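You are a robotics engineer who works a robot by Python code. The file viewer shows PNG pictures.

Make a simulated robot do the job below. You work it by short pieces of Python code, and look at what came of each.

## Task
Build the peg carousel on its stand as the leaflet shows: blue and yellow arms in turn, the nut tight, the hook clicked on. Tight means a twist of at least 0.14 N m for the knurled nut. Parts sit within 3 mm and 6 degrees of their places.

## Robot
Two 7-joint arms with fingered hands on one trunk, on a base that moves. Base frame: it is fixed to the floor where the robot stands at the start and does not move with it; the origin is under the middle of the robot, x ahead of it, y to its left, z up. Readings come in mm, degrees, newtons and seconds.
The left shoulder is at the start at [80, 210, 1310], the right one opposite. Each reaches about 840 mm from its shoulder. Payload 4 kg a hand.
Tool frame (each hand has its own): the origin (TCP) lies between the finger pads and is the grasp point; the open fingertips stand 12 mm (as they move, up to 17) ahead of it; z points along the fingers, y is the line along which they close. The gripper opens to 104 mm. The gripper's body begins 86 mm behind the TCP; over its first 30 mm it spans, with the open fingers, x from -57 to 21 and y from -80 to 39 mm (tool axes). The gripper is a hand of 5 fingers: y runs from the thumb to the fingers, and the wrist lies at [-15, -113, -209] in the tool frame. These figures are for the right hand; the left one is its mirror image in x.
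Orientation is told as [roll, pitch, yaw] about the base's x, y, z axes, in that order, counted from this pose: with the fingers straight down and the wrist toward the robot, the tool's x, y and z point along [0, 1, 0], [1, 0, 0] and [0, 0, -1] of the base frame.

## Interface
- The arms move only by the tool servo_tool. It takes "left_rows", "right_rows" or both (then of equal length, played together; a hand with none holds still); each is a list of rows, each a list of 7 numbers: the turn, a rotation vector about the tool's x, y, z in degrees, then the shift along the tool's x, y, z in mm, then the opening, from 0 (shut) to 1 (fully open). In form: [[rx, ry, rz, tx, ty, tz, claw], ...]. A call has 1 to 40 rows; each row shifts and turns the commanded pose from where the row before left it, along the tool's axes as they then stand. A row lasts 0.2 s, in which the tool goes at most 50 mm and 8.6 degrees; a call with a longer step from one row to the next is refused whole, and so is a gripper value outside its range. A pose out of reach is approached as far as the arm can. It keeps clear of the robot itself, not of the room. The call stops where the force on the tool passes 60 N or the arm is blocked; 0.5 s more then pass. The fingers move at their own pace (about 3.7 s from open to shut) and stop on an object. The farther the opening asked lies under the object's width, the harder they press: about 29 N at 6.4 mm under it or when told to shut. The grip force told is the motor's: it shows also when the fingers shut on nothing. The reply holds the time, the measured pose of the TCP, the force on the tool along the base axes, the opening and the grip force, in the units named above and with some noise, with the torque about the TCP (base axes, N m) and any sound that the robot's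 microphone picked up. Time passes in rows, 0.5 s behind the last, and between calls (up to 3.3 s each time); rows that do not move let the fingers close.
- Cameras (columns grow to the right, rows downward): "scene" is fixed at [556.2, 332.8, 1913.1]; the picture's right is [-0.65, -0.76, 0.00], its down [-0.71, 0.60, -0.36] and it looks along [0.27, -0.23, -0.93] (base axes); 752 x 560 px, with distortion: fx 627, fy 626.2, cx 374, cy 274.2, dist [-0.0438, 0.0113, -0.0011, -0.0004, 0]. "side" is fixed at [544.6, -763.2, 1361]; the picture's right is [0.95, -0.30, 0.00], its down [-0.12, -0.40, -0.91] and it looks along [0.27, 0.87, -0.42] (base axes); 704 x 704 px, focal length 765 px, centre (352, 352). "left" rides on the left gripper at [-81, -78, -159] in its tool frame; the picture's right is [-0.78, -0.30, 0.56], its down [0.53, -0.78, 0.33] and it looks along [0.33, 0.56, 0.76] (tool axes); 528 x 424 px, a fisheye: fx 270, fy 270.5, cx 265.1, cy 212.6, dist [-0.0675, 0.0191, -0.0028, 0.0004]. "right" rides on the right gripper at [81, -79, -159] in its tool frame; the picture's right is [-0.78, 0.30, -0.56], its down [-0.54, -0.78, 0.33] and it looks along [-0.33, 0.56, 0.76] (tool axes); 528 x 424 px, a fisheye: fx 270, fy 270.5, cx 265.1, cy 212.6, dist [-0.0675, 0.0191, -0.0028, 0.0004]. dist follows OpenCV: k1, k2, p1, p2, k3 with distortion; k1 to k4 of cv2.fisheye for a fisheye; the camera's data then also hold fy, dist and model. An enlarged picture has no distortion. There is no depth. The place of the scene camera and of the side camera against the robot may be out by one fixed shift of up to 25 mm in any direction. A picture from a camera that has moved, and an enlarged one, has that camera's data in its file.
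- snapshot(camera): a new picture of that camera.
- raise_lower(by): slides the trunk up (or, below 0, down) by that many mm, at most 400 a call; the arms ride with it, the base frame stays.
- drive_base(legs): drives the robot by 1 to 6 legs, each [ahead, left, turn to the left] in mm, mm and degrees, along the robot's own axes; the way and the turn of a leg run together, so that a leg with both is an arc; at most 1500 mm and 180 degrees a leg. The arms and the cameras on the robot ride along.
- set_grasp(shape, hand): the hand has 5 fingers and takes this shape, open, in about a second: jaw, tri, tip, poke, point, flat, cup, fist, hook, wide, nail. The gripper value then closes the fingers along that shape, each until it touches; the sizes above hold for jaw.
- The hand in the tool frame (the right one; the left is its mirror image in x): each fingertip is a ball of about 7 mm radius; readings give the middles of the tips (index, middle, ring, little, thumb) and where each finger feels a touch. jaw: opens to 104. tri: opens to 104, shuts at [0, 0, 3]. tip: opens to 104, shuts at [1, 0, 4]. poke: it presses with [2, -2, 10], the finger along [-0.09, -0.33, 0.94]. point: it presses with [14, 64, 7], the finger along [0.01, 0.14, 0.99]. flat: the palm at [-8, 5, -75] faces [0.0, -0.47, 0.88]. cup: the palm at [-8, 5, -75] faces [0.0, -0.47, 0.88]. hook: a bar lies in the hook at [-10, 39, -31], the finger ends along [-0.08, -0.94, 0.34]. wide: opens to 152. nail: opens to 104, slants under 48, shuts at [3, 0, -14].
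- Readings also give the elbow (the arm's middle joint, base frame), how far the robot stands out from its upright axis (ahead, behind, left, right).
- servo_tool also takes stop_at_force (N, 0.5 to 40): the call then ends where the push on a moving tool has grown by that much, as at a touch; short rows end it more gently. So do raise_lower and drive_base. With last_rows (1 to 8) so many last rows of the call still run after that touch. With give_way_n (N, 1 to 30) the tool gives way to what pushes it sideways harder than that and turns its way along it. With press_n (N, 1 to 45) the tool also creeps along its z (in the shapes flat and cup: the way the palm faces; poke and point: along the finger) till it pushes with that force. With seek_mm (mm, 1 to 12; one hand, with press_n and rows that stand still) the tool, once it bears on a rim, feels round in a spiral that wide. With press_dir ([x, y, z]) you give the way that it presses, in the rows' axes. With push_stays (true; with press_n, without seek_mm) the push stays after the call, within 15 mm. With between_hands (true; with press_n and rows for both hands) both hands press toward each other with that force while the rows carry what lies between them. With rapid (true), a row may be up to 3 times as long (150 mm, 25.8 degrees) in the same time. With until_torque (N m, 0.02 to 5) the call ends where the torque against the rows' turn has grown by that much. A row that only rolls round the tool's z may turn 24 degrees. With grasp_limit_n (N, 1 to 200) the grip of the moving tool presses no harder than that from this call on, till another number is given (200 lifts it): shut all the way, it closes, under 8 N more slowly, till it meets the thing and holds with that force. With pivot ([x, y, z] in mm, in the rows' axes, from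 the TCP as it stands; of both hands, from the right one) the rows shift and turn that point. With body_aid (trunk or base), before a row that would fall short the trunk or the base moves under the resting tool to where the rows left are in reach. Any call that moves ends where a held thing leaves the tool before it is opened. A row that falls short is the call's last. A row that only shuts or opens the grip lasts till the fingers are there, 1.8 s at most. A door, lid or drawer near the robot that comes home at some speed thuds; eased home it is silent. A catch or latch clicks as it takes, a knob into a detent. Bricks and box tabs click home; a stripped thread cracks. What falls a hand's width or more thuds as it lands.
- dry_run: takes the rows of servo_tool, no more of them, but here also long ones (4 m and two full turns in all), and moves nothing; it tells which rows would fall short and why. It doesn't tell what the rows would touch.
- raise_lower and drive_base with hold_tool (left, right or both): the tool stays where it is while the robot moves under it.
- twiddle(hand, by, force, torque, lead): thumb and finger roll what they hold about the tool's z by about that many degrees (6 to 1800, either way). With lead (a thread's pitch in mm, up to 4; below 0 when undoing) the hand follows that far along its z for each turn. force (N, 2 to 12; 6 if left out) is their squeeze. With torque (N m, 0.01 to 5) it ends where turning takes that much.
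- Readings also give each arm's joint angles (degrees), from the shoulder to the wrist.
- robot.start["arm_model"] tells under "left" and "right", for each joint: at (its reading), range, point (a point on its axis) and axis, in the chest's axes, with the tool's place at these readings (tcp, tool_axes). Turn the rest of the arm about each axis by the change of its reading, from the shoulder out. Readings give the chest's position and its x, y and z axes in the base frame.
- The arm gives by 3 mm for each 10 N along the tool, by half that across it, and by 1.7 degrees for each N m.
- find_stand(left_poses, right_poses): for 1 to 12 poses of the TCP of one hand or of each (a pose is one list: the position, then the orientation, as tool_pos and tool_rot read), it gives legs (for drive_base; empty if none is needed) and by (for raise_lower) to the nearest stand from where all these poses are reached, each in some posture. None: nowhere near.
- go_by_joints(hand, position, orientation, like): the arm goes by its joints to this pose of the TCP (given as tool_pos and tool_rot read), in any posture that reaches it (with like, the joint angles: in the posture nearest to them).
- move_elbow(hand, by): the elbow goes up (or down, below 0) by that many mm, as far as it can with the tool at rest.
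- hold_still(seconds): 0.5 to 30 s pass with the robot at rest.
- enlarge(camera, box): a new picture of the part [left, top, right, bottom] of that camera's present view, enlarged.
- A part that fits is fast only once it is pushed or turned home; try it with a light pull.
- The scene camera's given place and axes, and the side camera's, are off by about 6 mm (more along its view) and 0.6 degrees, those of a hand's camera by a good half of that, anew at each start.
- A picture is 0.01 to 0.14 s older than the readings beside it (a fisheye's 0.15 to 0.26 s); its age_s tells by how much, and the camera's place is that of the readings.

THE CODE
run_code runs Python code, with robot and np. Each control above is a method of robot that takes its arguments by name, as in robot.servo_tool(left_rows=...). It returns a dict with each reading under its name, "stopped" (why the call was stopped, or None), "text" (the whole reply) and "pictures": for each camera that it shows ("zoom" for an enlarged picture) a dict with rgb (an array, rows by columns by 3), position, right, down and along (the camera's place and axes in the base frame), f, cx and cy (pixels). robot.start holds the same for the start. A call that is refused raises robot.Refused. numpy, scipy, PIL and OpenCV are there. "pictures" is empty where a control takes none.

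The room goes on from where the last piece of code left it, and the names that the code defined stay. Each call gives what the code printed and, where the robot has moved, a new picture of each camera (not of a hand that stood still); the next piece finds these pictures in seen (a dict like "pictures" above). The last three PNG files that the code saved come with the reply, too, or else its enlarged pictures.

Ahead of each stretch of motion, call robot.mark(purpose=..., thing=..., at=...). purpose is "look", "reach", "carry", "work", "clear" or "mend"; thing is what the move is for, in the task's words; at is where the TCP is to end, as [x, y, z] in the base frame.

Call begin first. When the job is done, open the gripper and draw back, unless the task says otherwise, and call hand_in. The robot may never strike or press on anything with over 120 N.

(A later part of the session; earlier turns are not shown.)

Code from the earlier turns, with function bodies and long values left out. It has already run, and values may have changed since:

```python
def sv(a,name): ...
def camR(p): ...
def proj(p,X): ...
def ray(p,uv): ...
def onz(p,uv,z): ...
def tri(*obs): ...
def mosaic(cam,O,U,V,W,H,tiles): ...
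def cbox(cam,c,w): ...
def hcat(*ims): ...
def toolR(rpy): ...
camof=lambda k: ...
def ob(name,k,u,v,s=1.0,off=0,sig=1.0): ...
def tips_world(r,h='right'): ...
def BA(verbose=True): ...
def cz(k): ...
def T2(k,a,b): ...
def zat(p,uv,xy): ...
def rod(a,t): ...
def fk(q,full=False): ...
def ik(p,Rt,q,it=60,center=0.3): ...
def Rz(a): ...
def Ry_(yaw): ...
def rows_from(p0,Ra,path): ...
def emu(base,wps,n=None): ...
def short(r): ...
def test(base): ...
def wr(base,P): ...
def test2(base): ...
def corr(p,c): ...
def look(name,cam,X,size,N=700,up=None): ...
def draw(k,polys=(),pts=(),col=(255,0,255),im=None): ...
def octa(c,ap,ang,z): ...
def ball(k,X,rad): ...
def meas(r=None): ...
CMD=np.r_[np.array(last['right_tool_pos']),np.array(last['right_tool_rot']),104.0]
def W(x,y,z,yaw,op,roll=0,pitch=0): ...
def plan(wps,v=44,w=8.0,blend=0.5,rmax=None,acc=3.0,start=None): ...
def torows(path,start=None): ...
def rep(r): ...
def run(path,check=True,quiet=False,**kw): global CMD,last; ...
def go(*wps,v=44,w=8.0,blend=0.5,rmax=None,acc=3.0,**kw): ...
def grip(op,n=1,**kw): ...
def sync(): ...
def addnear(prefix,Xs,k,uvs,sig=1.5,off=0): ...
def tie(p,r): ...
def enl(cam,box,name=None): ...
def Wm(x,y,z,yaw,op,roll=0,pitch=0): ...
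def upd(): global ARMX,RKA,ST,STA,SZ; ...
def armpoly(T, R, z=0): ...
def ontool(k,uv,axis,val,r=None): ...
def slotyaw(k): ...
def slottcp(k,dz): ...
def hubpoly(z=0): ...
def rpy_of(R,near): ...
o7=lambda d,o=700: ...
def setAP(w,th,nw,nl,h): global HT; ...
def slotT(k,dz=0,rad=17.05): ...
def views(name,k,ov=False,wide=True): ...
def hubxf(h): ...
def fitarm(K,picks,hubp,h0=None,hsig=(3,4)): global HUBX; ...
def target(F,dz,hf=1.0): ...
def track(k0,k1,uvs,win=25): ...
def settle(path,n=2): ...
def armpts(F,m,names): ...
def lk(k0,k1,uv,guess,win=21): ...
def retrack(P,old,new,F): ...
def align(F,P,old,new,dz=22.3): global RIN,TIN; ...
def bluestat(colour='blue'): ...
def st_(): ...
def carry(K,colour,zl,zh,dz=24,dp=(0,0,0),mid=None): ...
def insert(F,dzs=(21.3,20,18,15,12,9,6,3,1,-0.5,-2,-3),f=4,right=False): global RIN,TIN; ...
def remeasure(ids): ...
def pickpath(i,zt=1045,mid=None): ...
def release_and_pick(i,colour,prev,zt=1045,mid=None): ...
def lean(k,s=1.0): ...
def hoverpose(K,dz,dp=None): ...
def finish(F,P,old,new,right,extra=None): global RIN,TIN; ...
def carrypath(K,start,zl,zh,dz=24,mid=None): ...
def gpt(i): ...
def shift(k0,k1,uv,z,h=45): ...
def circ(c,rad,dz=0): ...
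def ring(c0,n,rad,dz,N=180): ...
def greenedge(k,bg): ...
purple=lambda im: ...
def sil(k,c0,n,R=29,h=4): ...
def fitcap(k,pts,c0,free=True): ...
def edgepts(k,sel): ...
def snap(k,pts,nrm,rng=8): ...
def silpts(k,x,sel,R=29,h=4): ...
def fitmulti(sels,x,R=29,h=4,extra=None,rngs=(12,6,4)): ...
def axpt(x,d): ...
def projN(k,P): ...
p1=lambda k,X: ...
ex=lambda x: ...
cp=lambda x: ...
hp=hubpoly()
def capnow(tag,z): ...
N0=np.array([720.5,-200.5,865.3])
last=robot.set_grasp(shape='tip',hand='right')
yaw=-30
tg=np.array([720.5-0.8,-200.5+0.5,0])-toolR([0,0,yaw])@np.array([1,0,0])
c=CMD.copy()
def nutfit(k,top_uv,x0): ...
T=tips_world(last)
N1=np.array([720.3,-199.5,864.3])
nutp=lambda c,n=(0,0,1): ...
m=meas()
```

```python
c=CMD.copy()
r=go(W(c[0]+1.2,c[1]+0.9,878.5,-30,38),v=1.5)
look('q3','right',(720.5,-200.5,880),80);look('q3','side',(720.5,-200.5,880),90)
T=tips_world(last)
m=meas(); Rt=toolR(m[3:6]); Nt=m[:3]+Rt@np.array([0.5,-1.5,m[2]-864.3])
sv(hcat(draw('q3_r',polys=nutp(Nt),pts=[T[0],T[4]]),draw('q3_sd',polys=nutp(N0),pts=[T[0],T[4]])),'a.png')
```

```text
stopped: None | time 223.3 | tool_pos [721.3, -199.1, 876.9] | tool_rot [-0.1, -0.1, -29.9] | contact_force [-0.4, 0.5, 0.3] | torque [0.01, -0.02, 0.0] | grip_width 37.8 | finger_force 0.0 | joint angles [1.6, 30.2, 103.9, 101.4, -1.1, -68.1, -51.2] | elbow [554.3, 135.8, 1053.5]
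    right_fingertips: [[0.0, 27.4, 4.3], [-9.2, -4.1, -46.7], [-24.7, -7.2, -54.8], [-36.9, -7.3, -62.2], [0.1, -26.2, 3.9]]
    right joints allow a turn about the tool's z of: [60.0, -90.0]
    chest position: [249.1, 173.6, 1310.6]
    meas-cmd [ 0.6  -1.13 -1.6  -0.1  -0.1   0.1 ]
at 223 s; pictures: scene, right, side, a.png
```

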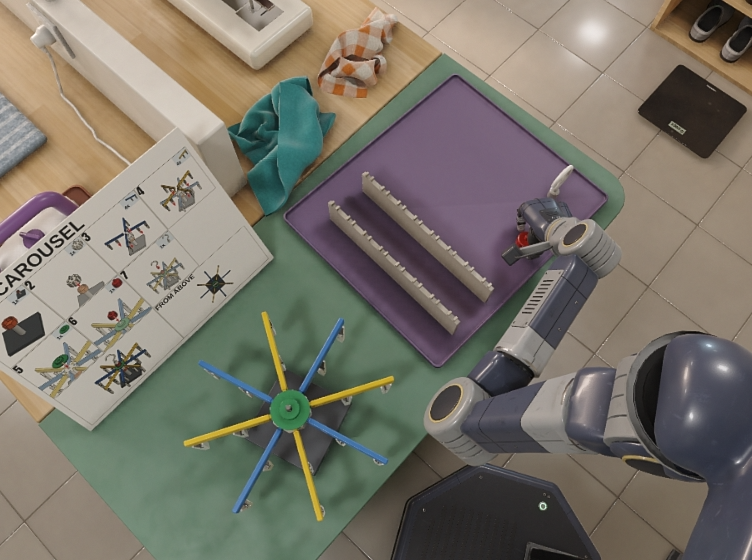

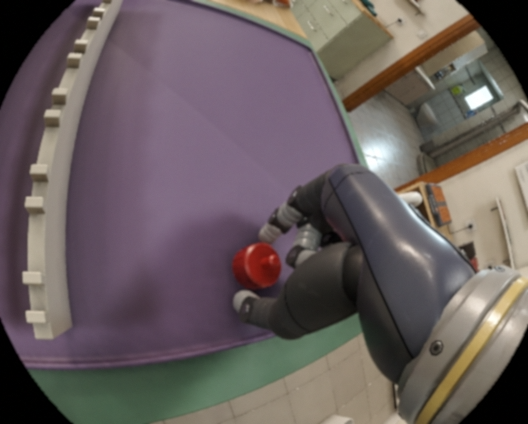

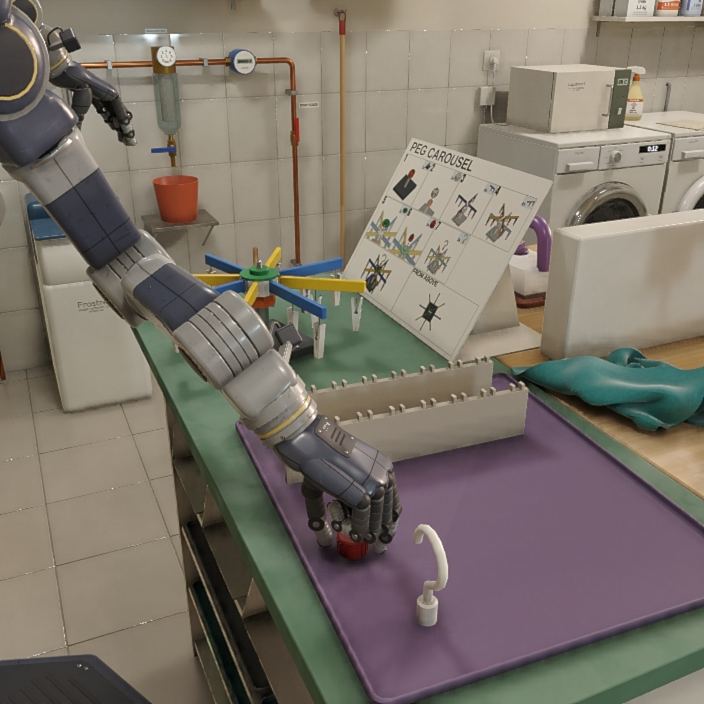

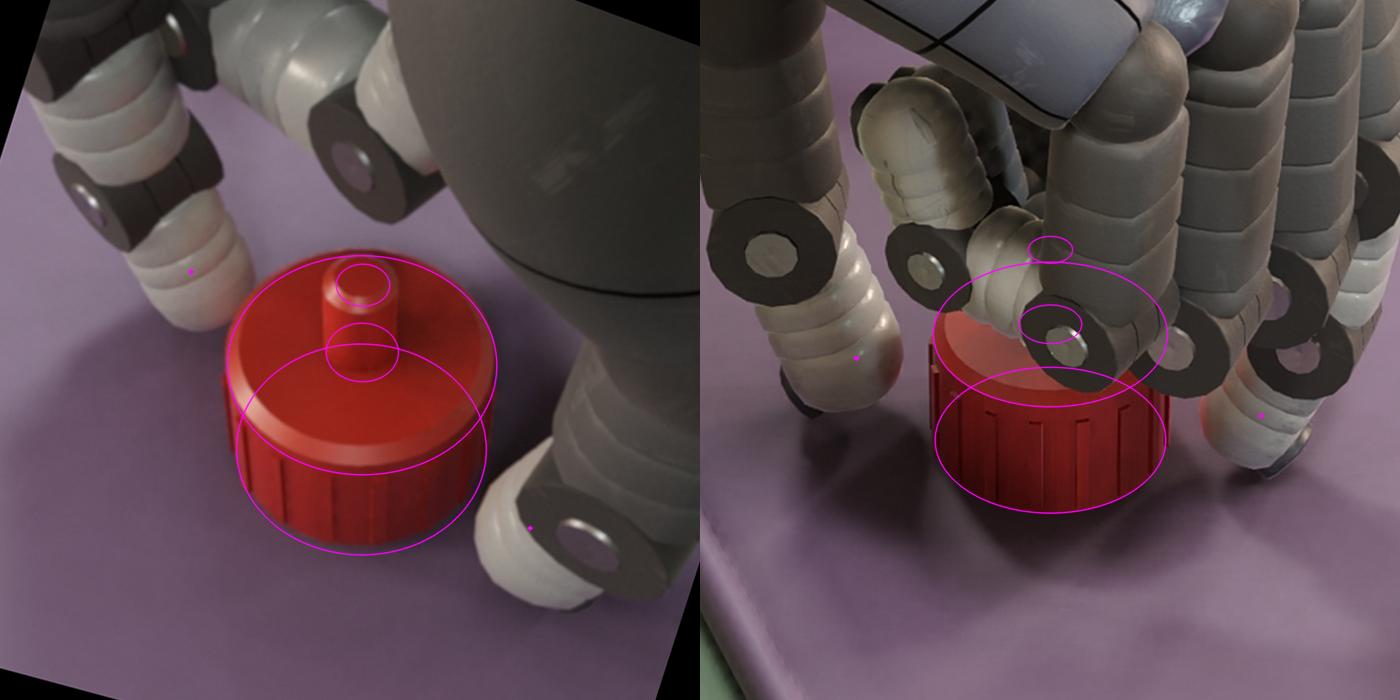

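```python
r=grip(0,1,grasp_limit_n=6)
if last['right_finger_force']>3:
    robot.mark(purpose='carry',thing='knurled nut',at=[736,309,1020])
    c=CMD.copy()
    r=go(W(c[0],c[1],c[2]+35,-30,0),v=10)
z=meas()[2]
look('q4','right',(720.5,-200.5,z+3),80);look('q4','side',(720.5,-200.5,z+3),90)
T=tips_world(last)
m=meas(); Rt=toolR(m[3:6]); Nt=m[:3]+Rt@np.array([0,-0.7,12.6])
sv(hcat(draw('q4_r',polys=nutp(Nt),pts=[T[0],T[4]]),draw('q4_sd',polys=nutp(Nt+[0,-1,1]),pts=[T[0],T[4]])),'a.png')
```

```text
stopped: None | time 224.6 | tool_pos [721.2, -199.1, 876.8] | tool_rot [-0.1, -0.1, -29.9] | contact_force [-0.2, -0.1, 0.7] | torque [0.0, -0.02, 0.03] | grip_width 22.7 | finger_force 6.5 | joint angles [1.6, 30.2, 103.9, 101.4, -1.1, -68.1, -51.2] | elbow [554.3, 135.8, 1053.5]
    right_mean force: [0.16, 0.0, 0.0]
    right_fingertips: [[-0.3, 17.8, 3.4], [-9.3, -4.3, -51.2], [-24.3, -7.2, -60.0], [-34.5, -8.0, -66.0], [-0.9, -20.9, 2.7]]
    right_touch: [[-0.3, 12.4, 4.0], -, -, -, [0.8, -14.9, 3.2]]
    right joints allow a turn about the tool's z of: [60.0, -90.0]
    chest position: [249.1, 173.6, 1310.6]
    meas-cmd [ 0.5  -1.13 -1.7  -0.1  -0.1   0.1 ]
stopped: None | time 226.4 | tool_pos [719.6, -197.9, 912.1] | tool_rot [-0.1, -0.1, -29.9] | contact_force [-0.4, 0.2, -0.3] | torque [0.0, 0.02, 0.01] | grip_width 22.6 | finger_force 5.9 | joint angles [4.2, 32.2, 99.6, 106.7, -4.2, -74.3, -50.0] | elbow [560.9, 135.6, 1057.4]
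    right_fingertips: [[-0.3, 17.8, 3.4], [-7.8, -3.8, -57.9], [-25.6, -4.2, -65.9], [-37.4, -6.2, -71.1], [-0.3, -19.4, 3.3]]
    right_touch: [[0.2, 12.5, 3.8], -, -, -, [0.3, -14.2, 2.9]]
    right joints allow a turn about the tool's z of: [210.0, -70.0]
    chest position: [249.1, 173.6, 1310.8]
    meas-cmd [-1.1   0.07 -1.4  -0.1  -0.1   0.1 ]
at 226 s; pictures: scene, right, side, a.png
```

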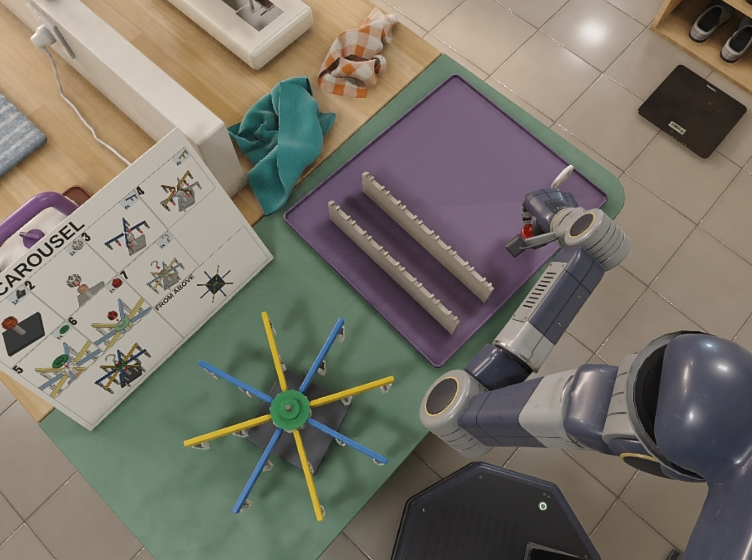

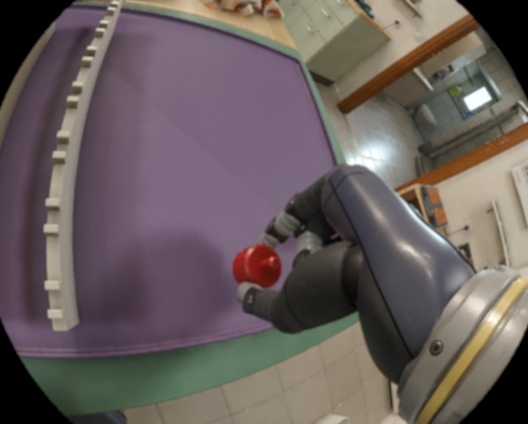

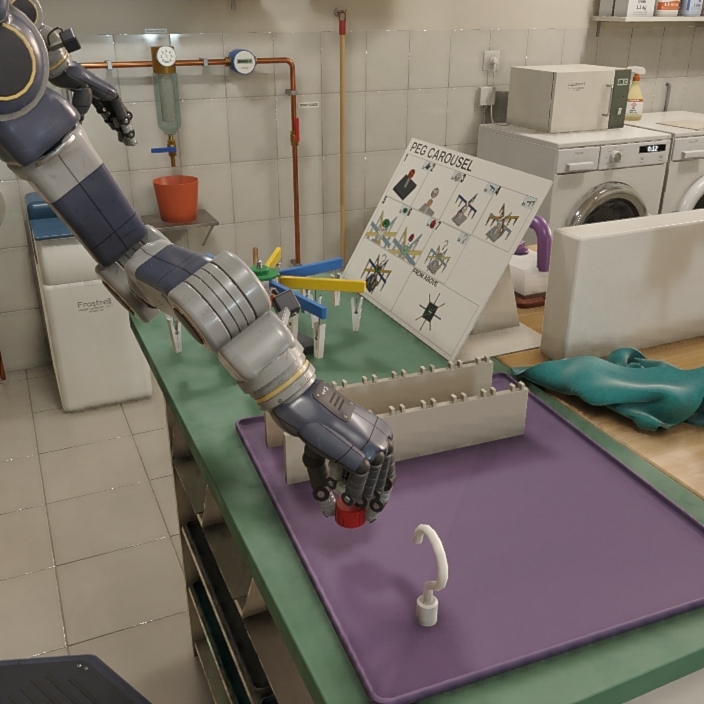

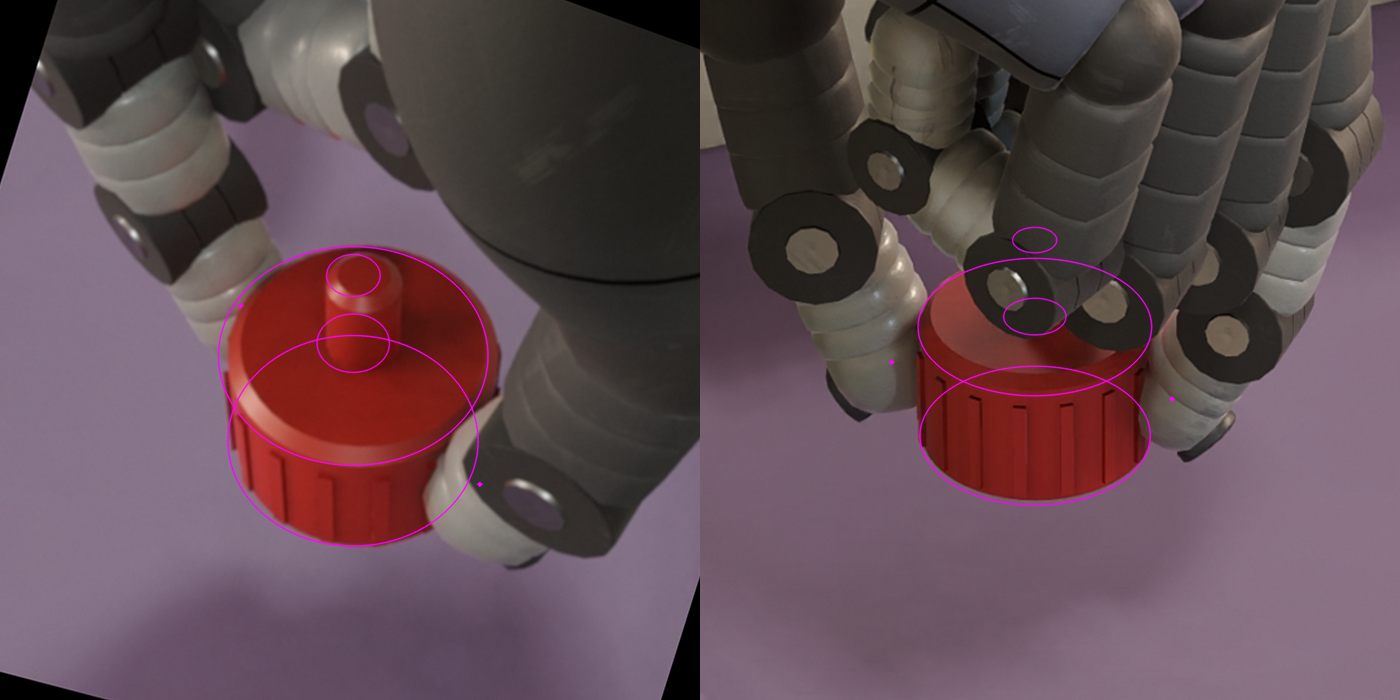

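```python
r=go(W(722,-185,1000,-27,0),W(735,60,1065,5,0),W(735.7,310.2,1062,36,0),W(735.7,310.2,1025.5,36,0),v=38,w=6.5)
r=grip(0,1)
look('r1','side',(735,308,1012),70);look('r1','right',(735,309,1010),100);look('r1','scene',(735,308,1010),100)
m=meas(); Rt=toolR(m[3:6]); Nt=m[:3]+Rt@np.array([-0.3,-1.2,12.4]); print(Nt)
CAPC=np.array([734.8,307.9,982.45,0,0])
sv(hcat(draw('r1_sd',polys=nutp(Nt)),draw('r1_r',polys=nutp(Nt)+cp(CAPC)+[hp]),draw('r1_sc',polys=nutp(Nt)+cp(CAPC)+[hp]))[:,:2000],'a.png')
```

```text
stopped: None | time 230.7 | tool_pos [735.5, 309.1, 1023.6] | tool_rot [-0.2, -0.1, 36.2] | contact_force [-0.2, -0.3, -0.5] | torque [0.0, 0.0, -0.01] | grip_width 22.6 | finger_force 5.7 | joint angles [-62.4, 40.4, 71.7, 112.4, -25.6, -86.0, -28.2] | elbow [393.1, 227.1, 1078.5]
    right_fingertips: [[-0.3, 17.8, 3.4], [-7.8, -3.8, -57.9], [-25.6, -4.2, -65.9], [-37.4, -6.2, -71.1], [-0.3, -19.4, 3.3]]
    right_touch: [[0.7, 13.1, 4.7], -, -, -, [-0.4, -14.9, 2.4]]
    right joints allow a turn about the tool's z of: [190.0, -60.0]
    chest position: [250.2, 174.3, 1310.0]
    meas-cmd [-0.2 -1.1 -1.9 -0.2 -0.1  0.2]
stopped: None | time 231.6 | tool_pos [734.9, 309.3, 1023.9] | tool_rot [-0.2, -0.1, 36.2] | contact_force [0.3, -0.4, 0.6] | torque [0.0, -0.01, -0.01] | grip_width 22.6 | finger_force 5.7 | joint angles [-62.4, 40.3, 71.8, 112.5, -25.4, -86.1, -28.3] | elbow [393.1, 227.1, 1078.5]
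    right_mean force: [0.19, -0.3, -0.05]
    right_fingertips: [[-0.3, 17.8, 3.4], [-7.8, -3.8, -57.9], [-25.6, -4.2, -65.9], [-37.4, -6.2, -71.1], [-0.3, -19.4, 3.3]]
    right_touch: [[-0.3, 13.0, 4.0], -, -, -, [-0.1, -15.4, 2.9]]
    right joints allow a turn about the tool's z of: [190.0, -60.0]
    chest position: [250.2, 174.3, 1310.0]
    meas-cmd [-0.8 -0.9 -1.6 -0.2 -0.1  0.2]
[ 734.15  308.33 1011.5 ]
at 232 s; pictures: scene, right, side, a.png
```

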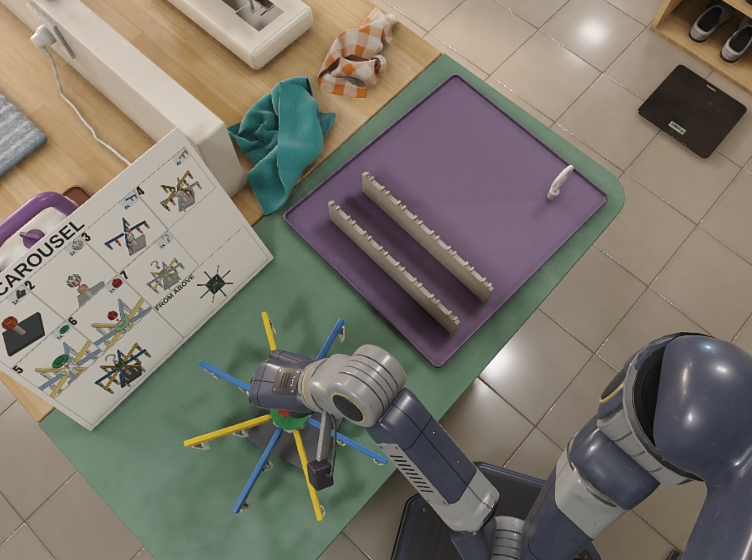

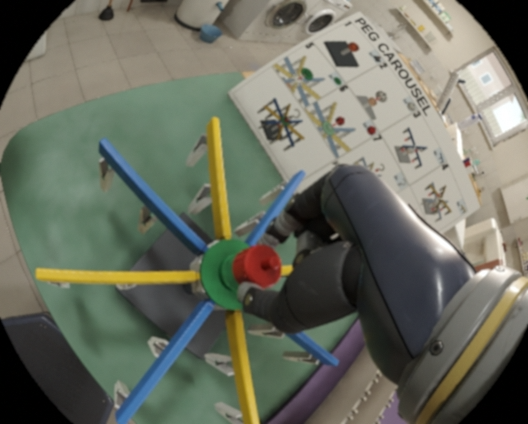

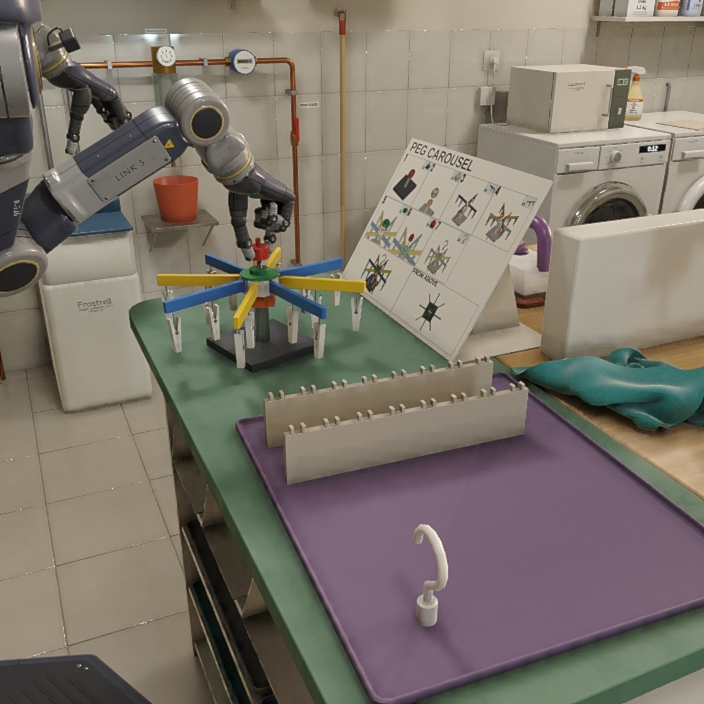

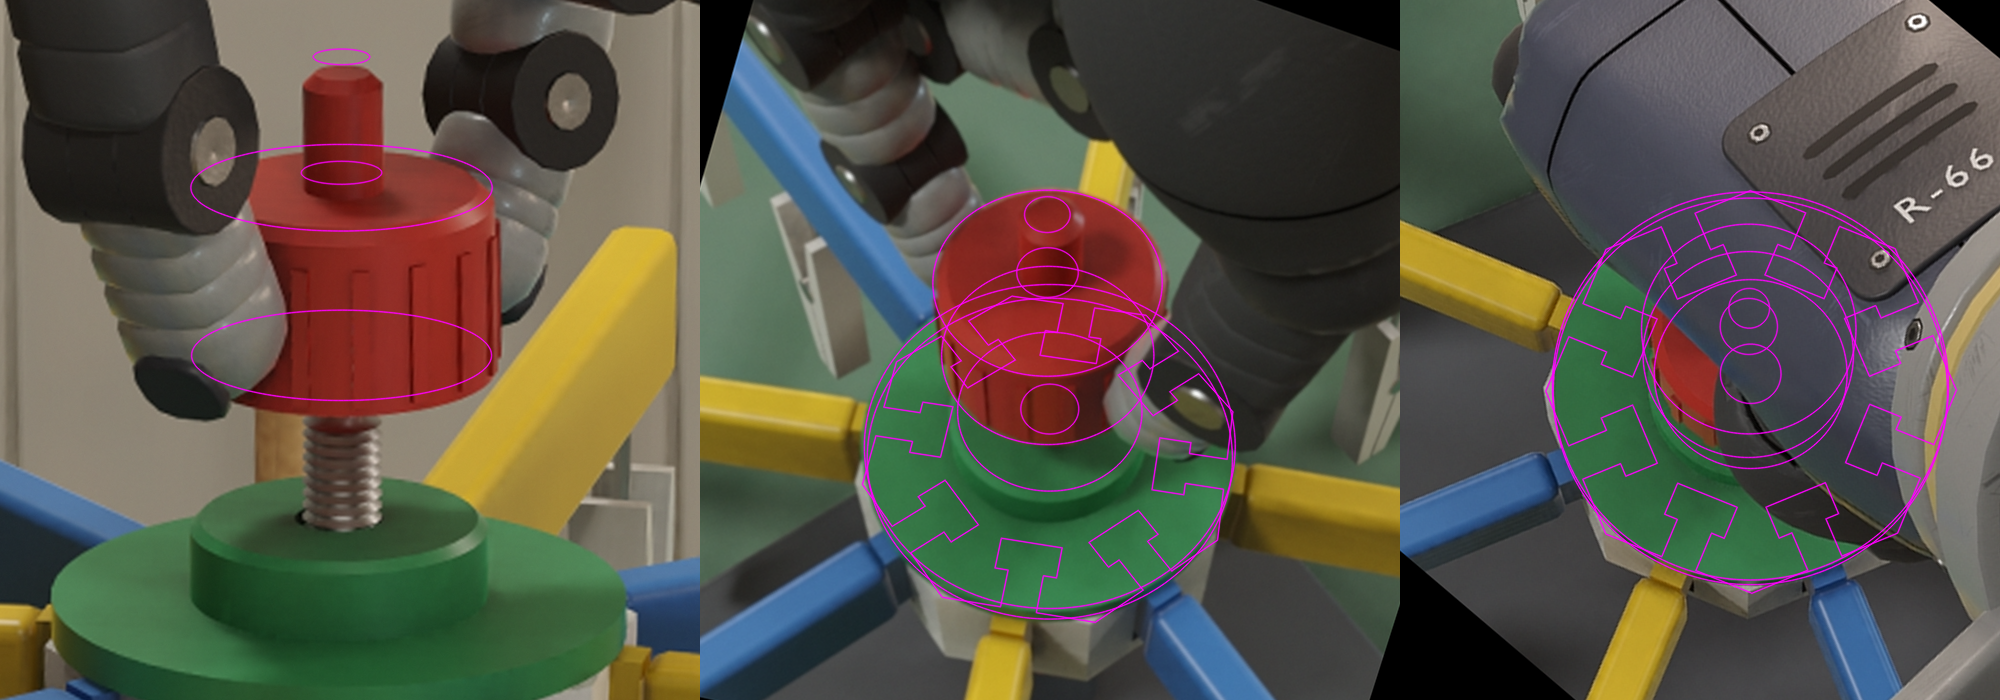

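```python
c=CMD.copy()
r=go(W(c[0]+0.2,c[1]+1.1,c[2]-2.2,36,0),v=1.0)
def nutview(tag,zc=1008):
    look(tag,'side',(735,308,zc+4),70);look(tag,'right',(735,309,zc+2),80);look(tag,'scene',(735,308,zc+2),80)
    m=meas(); Rt=toolR(m[3:6]); Nt=m[:3]+Rt@np.array([-0.4,-1.5,12.4]); print('nut by hand',Nt)
    Ns=np.array([734.3,308,Nt[2]-1])
    sv(hcat(draw(tag+'_sd',polys=nutp(Ns)),draw(tag+'_r',polys=nutp(Nt)+[ring([Nt[0],Nt[1],982.45],[0,0,1],29,4)]),draw(tag+'_sc',polys=nutp(Ns+[.5,0,0])[:2]))[:,:2000],'a.png')
nutview('r2')
```

```text
stopped: None | time 232.9 | tool_pos [735.0, 309.6, 1022.0] | tool_rot [-0.2, -0.1, 36.2] | contact_force [-0.6, -0.2, -0.4] | torque [-0.03, -0.01, 0.01] | grip_width 22.6 | finger_force 5.8 | joint angles [-62.6, 40.2, 71.8, 112.2, -25.4, -85.8, -28.1] | elbow [391.3, 226.0, 1076.9]
    right_fingertips: [[-0.3, 17.8, 3.4], [-7.8, -3.8, -57.9], [-25.6, -4.2, -65.9], [-37.4, -6.2, -71.1], [-0.3, -19.4, 3.3]]
    right_touch: [[0.3, 13.1, 3.9], -, -, -, [0.1, -15.4, 3.4]]
    right joints allow a turn about the tool's z of: [190.0, -60.0]
    chest position: [250.2, 174.3, 1310.0]
    meas-cmd [-0.9 -1.7 -1.3 -0.2 -0.1  0.2]
nut by hand [ 734.07  308.37 1009.6 ]
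at 233 s; pictures: scene, side, a.png
```

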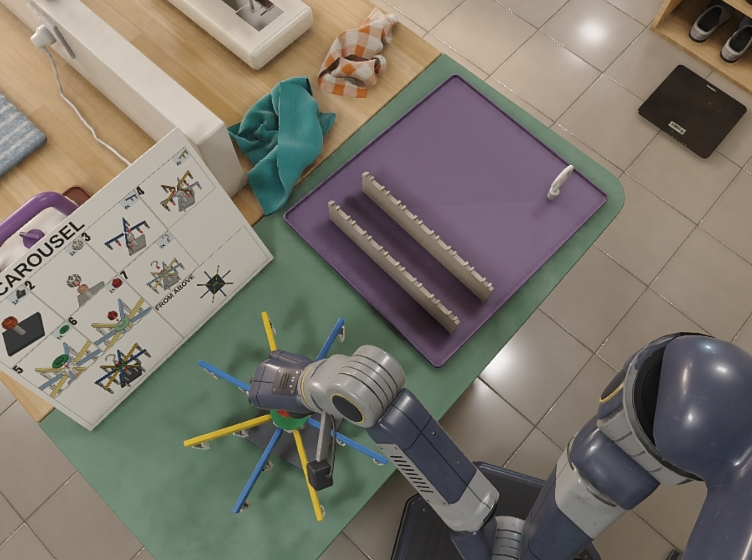

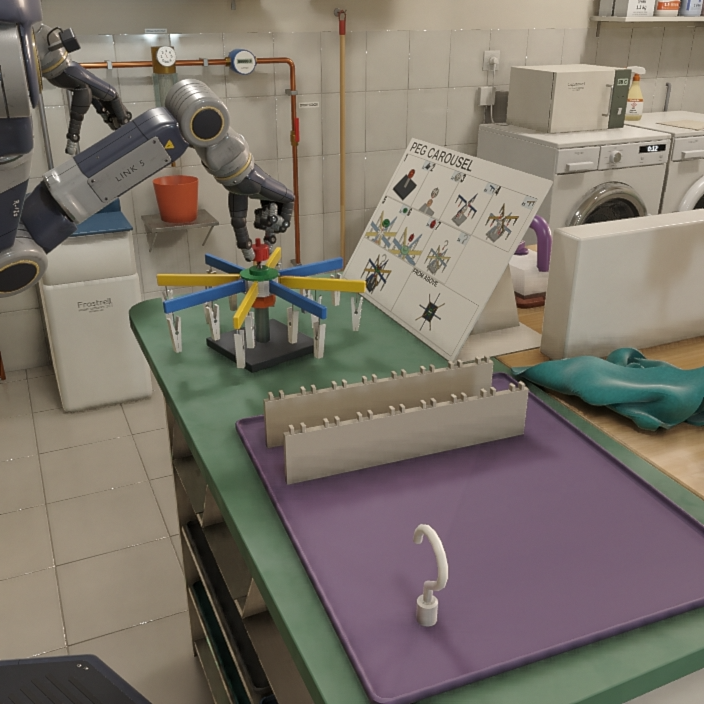

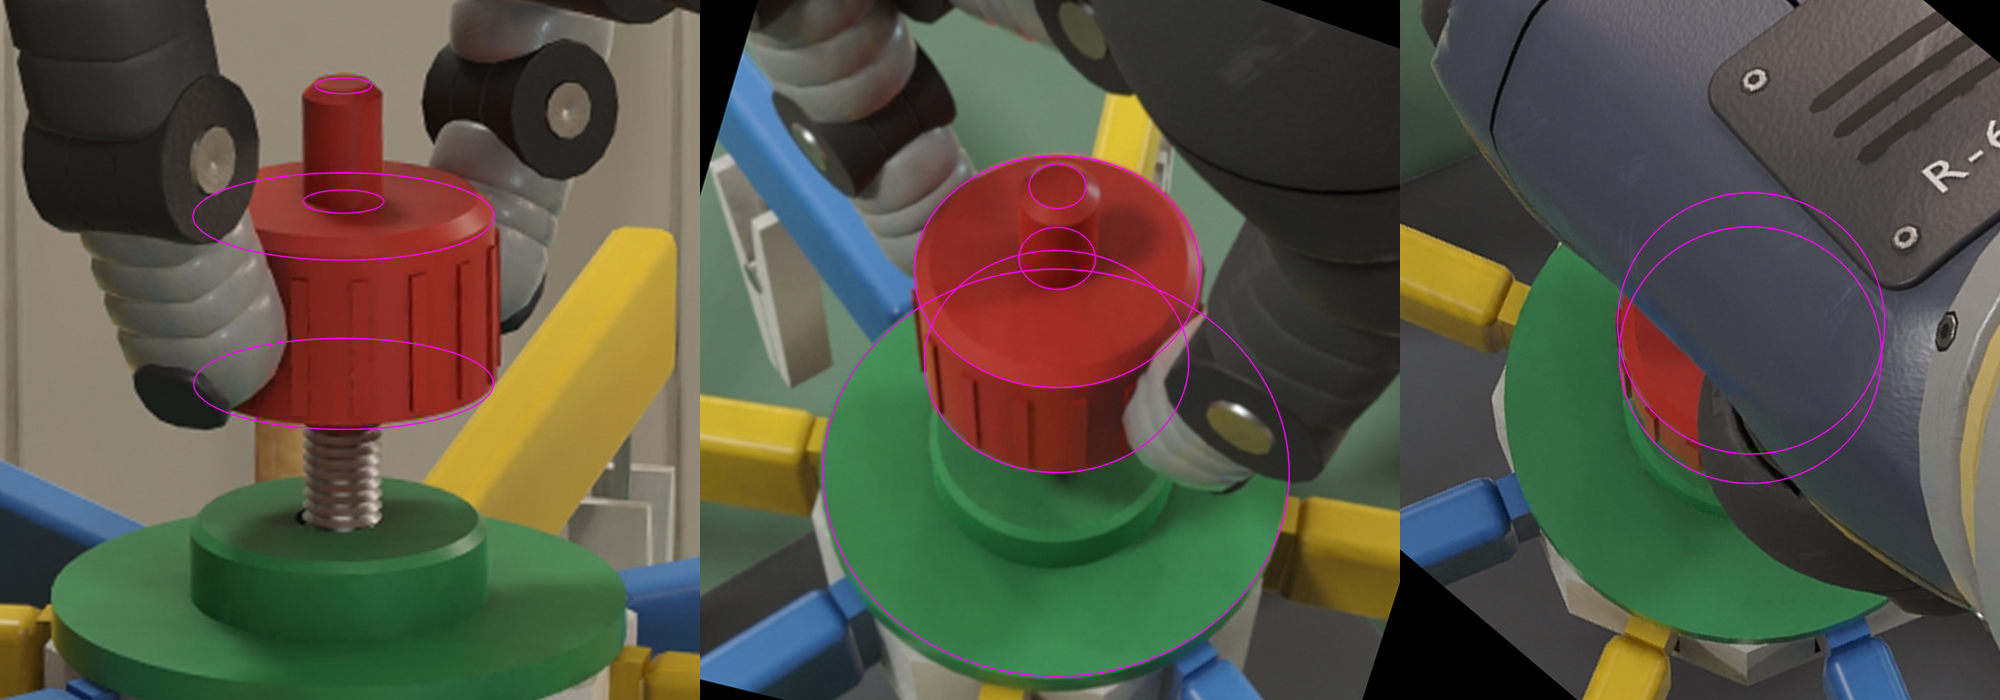

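```python
c=CMD.copy()
p=plan([W(c[0],c[1]+0.5,c[2]-1,36,0),W(c[0],c[1]+0.5,c[2]-12,36,0)],v=0.9)
r=run(p,stop_at_force=2.5)
print(len(p)); print(np.round(np.array(p)[:,2],1))
nutview('r3',1004)
```

```text
stopped: stopped in row 15 (right hand): the force on the tool changed by as much as was asked; the commanded pose now lies on the row's line, as far along as the tool got | time 236.5 | tool_pos [734.2, 311.3, 1013.5] | tool_rot [-0.2, -0.1, 36.2] | contact_force [0.0, -0.9, 2.0] | torque [-0.01, 0.0, -0.01] | grip_width 22.6 | finger_force 5.9 | joint angles [-63.6, 38.7, 73.0, 111.5, -24.3, -84.2, -27.2] | elbow [389.9, 218.7, 1071.3]
    right_fingertips: [[-0.3, 17.8, 3.4], [-7.8, -3.8, -57.9], [-25.6, -4.2, -65.9], [-37.4, -6.2, -71.1], [-1.3, -20.1, 2.7]]
    right_touch: [[-1.3, 13.3, 3.9], -, -, -, [0.3, -15.3, 3.6]]
    right joints allow a turn about the tool's z of: [190.0, -60.0]
    chest position: [250.0, 174.0, 1310.0]
    stopped in row 15 (right hand): the force on the tool changed by as much as was asked; the commanded pose now lies on the row's line, as far along as the tool got
    meas-cmd [-1.7 -0.5  2.2 -0.2 -0.1  0.2]
17
[1023.2 1022.8 1022.1 1021.2 1020.4 1019.5 1018.6 1017.8 1016.9 1016.  1015.2 1014.3 1013.5 1012.6 1011.9 1011.4 1011.3]
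nut by hand [ 733.27  310.07 1001.1 ]
at 236 s; pictures: scene, right, side, a.png
```

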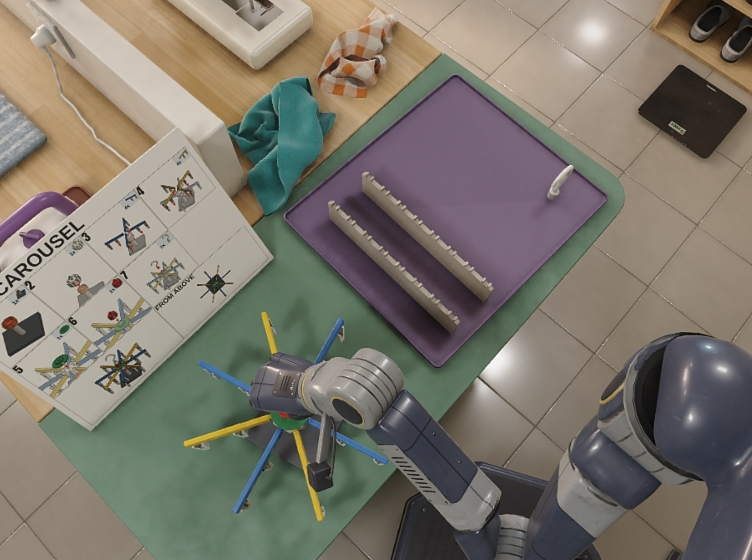

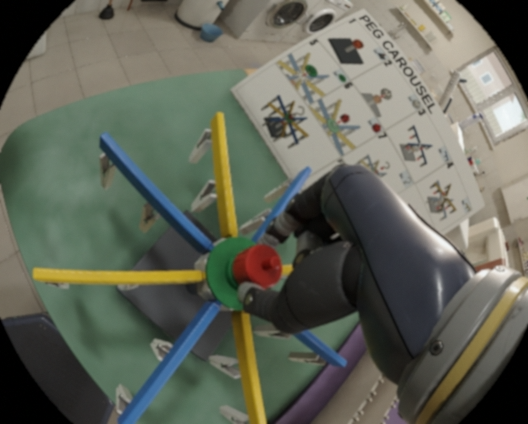

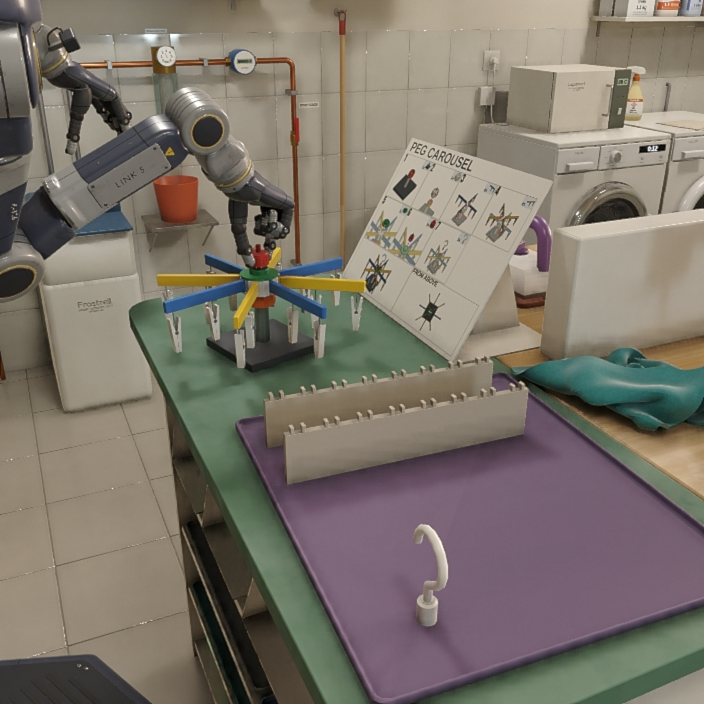

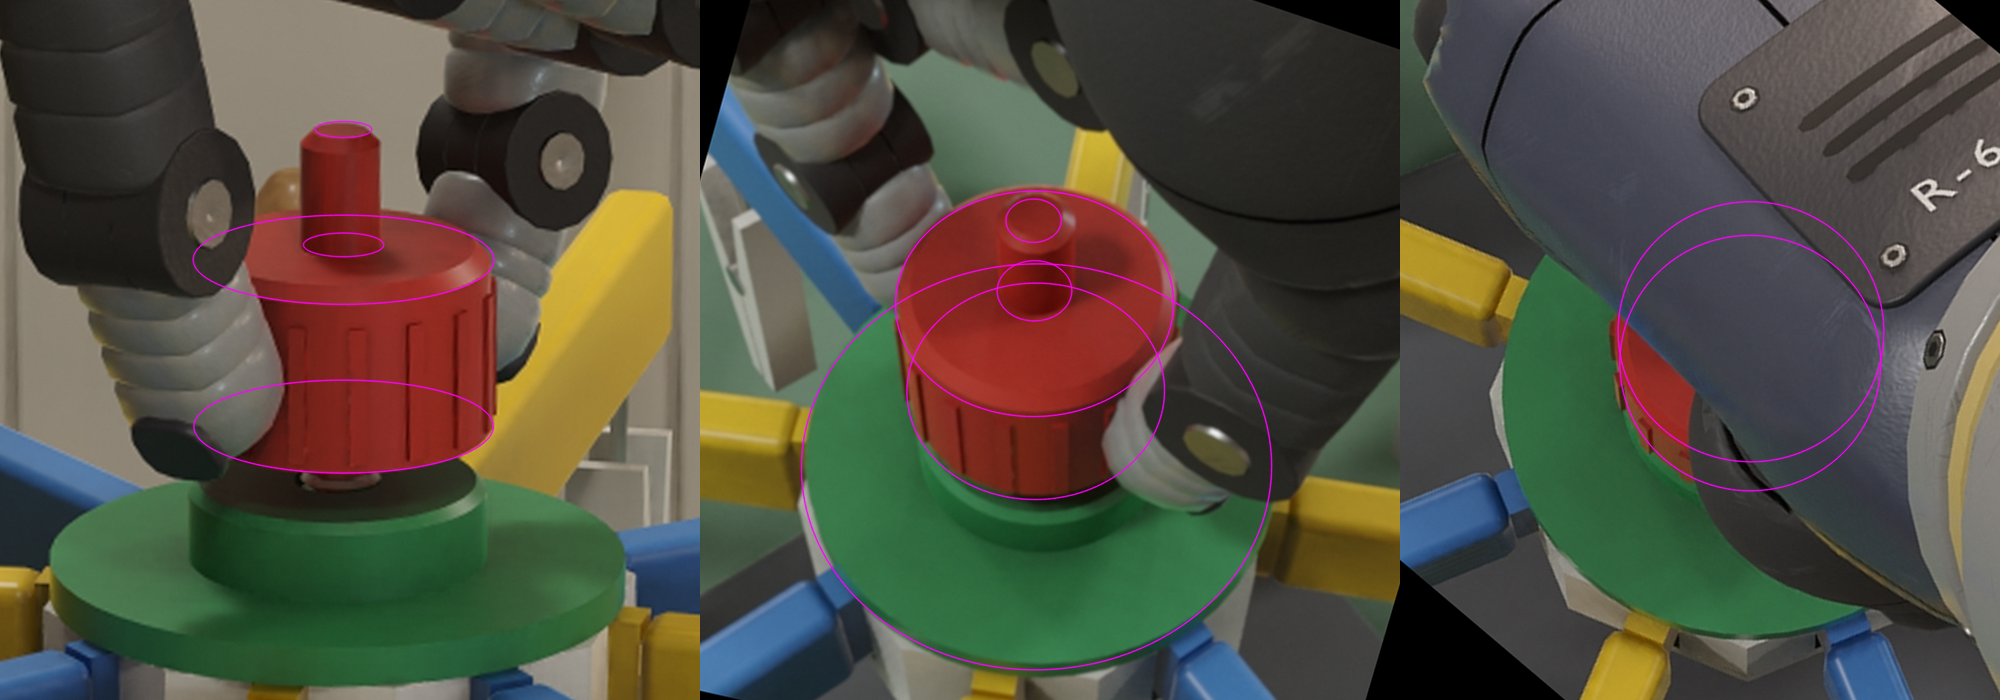

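```python
CMD[2]=1012.8
robot.mark(purpose='work',thing='knurled nut',at=[735.5,311,1007.5])
last=robot.twiddle(hand='right',by=180,force=6,lead=2,torque=0.08)
t=last['text']; print(t[t.find('right_tool_pos'):])
nutview('r4',1004)
```

```text
right_tool_pos: [733.5, 312.4, 1011.4]
right_tool_rot: [-0.2, -0.1, 36.2]
right_contact_force: [-0.1, 0.4, -0.3]
right_torque: [0.03, -0.02, 0.01]
right_grip_width: 30.8
right_finger_force: 0.2
right_shape: tip
right_fingertips: [[4.4, 22.2, 4.3], [-8.1, -3.1, -51.0], [-24.7, -4.7, -58.9], [-36.2, -7.2, -65.9], [-7.1, -23.0, 2.6]]
right_joint angles: [-63.9, 38.5, 73.1, 111.5, -24.2, -84.0, -26.9]
right_elbow: [388.2, 217.0, 1068.0]
trunk travel left (down, up): [-685.0, 155.0]
robot x, y, heading: [247.0, 171.8, 32.9]
stands out: [565.0, 270.0, 320.0, 299.0]
chest position: [250.2, 174.3, 1310.0]
chest axes: [[0.8394, 0.5435, -0.0024], [-0.5435, 0.8394, -0.0006], [0.0016, 0.0018, 1.0]]
fingers rolled: 178.0
strokes: 5
nut by hand [732.57 311.17 999.  ]
at 247 s; pictures: scene, right, side, a.png
```

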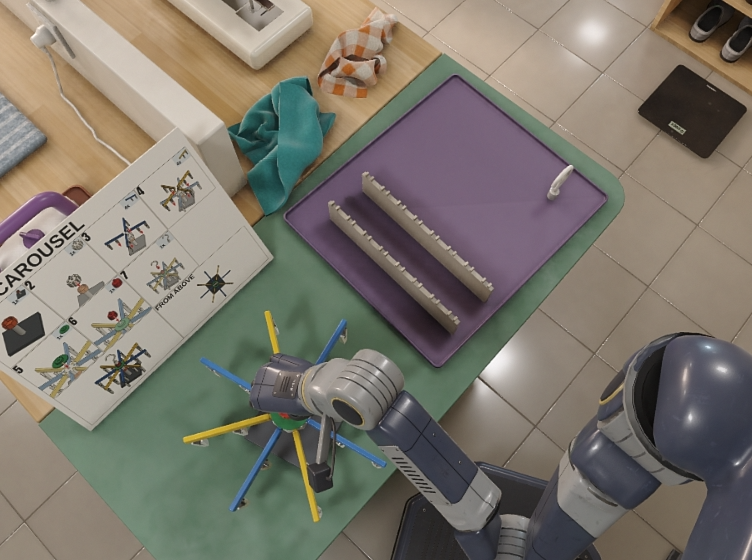

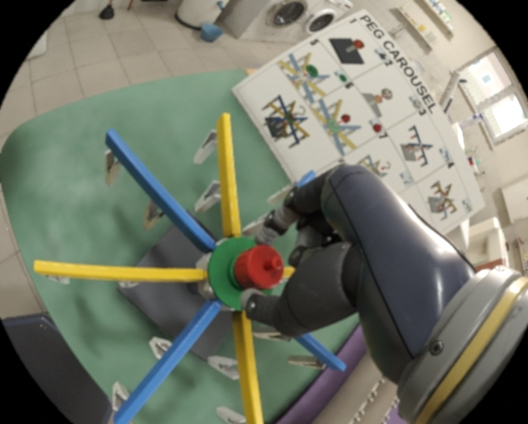

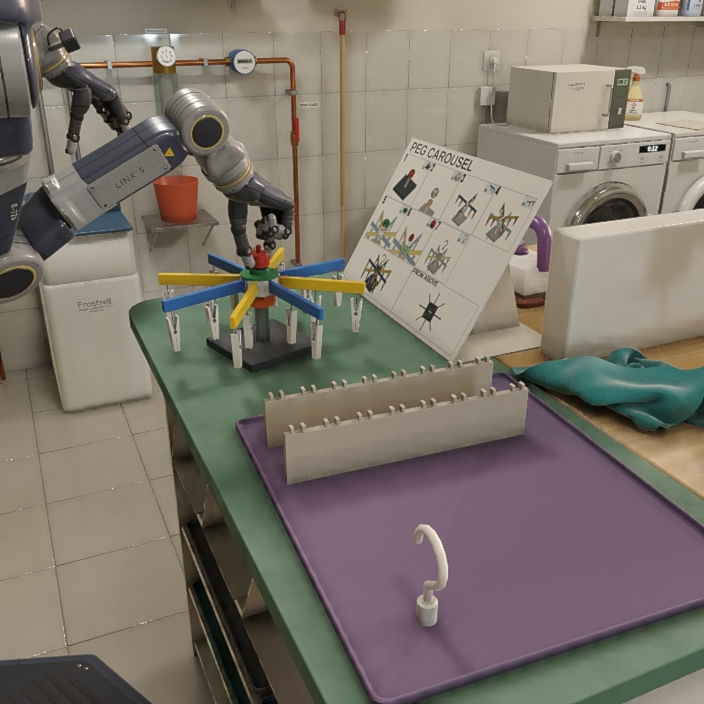

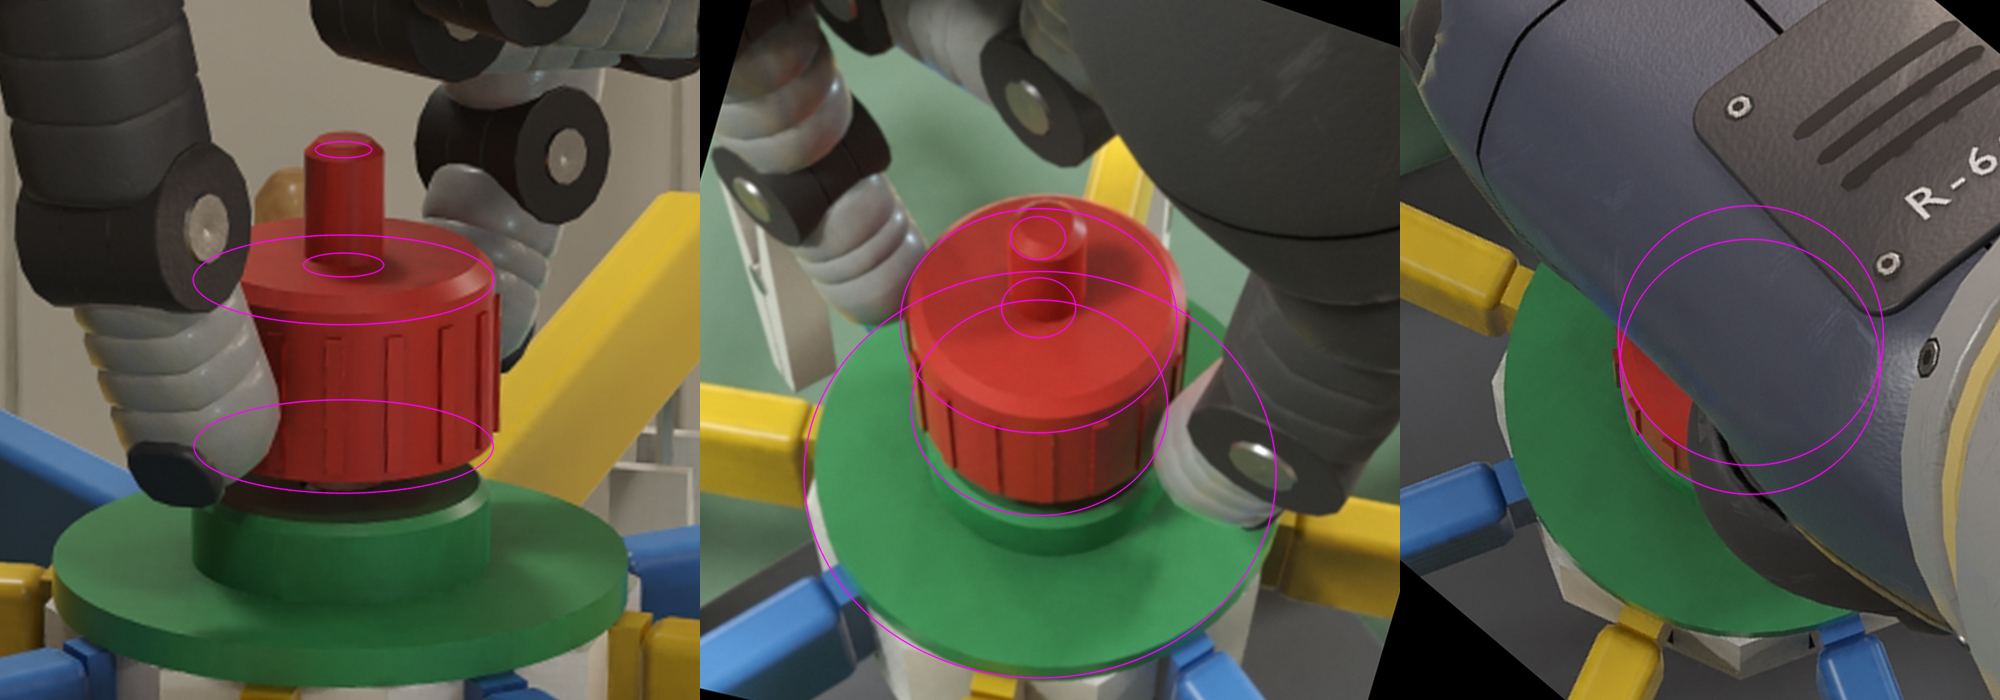

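```python
last=robot.twiddle(hand='right',by=540,force=6,lead=1.7,torque=0.08)
t=last['text']; print(t[t.find('right_tool_pos'):])
nutview('r5',1004)
```

```text
right_tool_pos: [734.5, 310.7, 1009.4]
right_tool_rot: [-0.2, -0.1, 36.2]
right_contact_force: [-0.5, 0.1, -1.0]
right_mean force: [-0.39, -0.34, 0.08]
right_torque: [-0.02, 0.01, -0.01]
right_grip_width: 25.1
right_finger_force: 0.0
right_shape: tip
right_fingertips: [[7.6, 22.5, 4.1], [-8.1, -3.1, -51.0], [-24.5, -7.4, -58.8], [-37.0, -7.1, -64.6], [-8.6, -20.8, 4.0]]
right_touch: [-, -, -, -, [-8.1, -13.9, 4.5]]
right_joint angles: [-64.1, 38.1, 73.4, 111.3, -23.8, -83.7, -26.8]
right_elbow: [388.4, 216.8, 1069.8]
trunk travel left (down, up): [-685.0, 155.0]
robot x, y, heading: [247.0, 171.8, 32.9]
stands out: [565.0, 270.0, 320.0, 299.0]
chest position: [250.1, 174.3, 1310.0]
chest axes: [[0.8394, 0.5435, -0.0023], [-0.5435, 0.8394, -0.0007], [0.0016, 0.0018, 1.0]]
fingers rolled: 542.0
strokes: 15
nut by hand [733.57 309.47 997.  ]
at 280 s; pictures: scene, side, a.png
```

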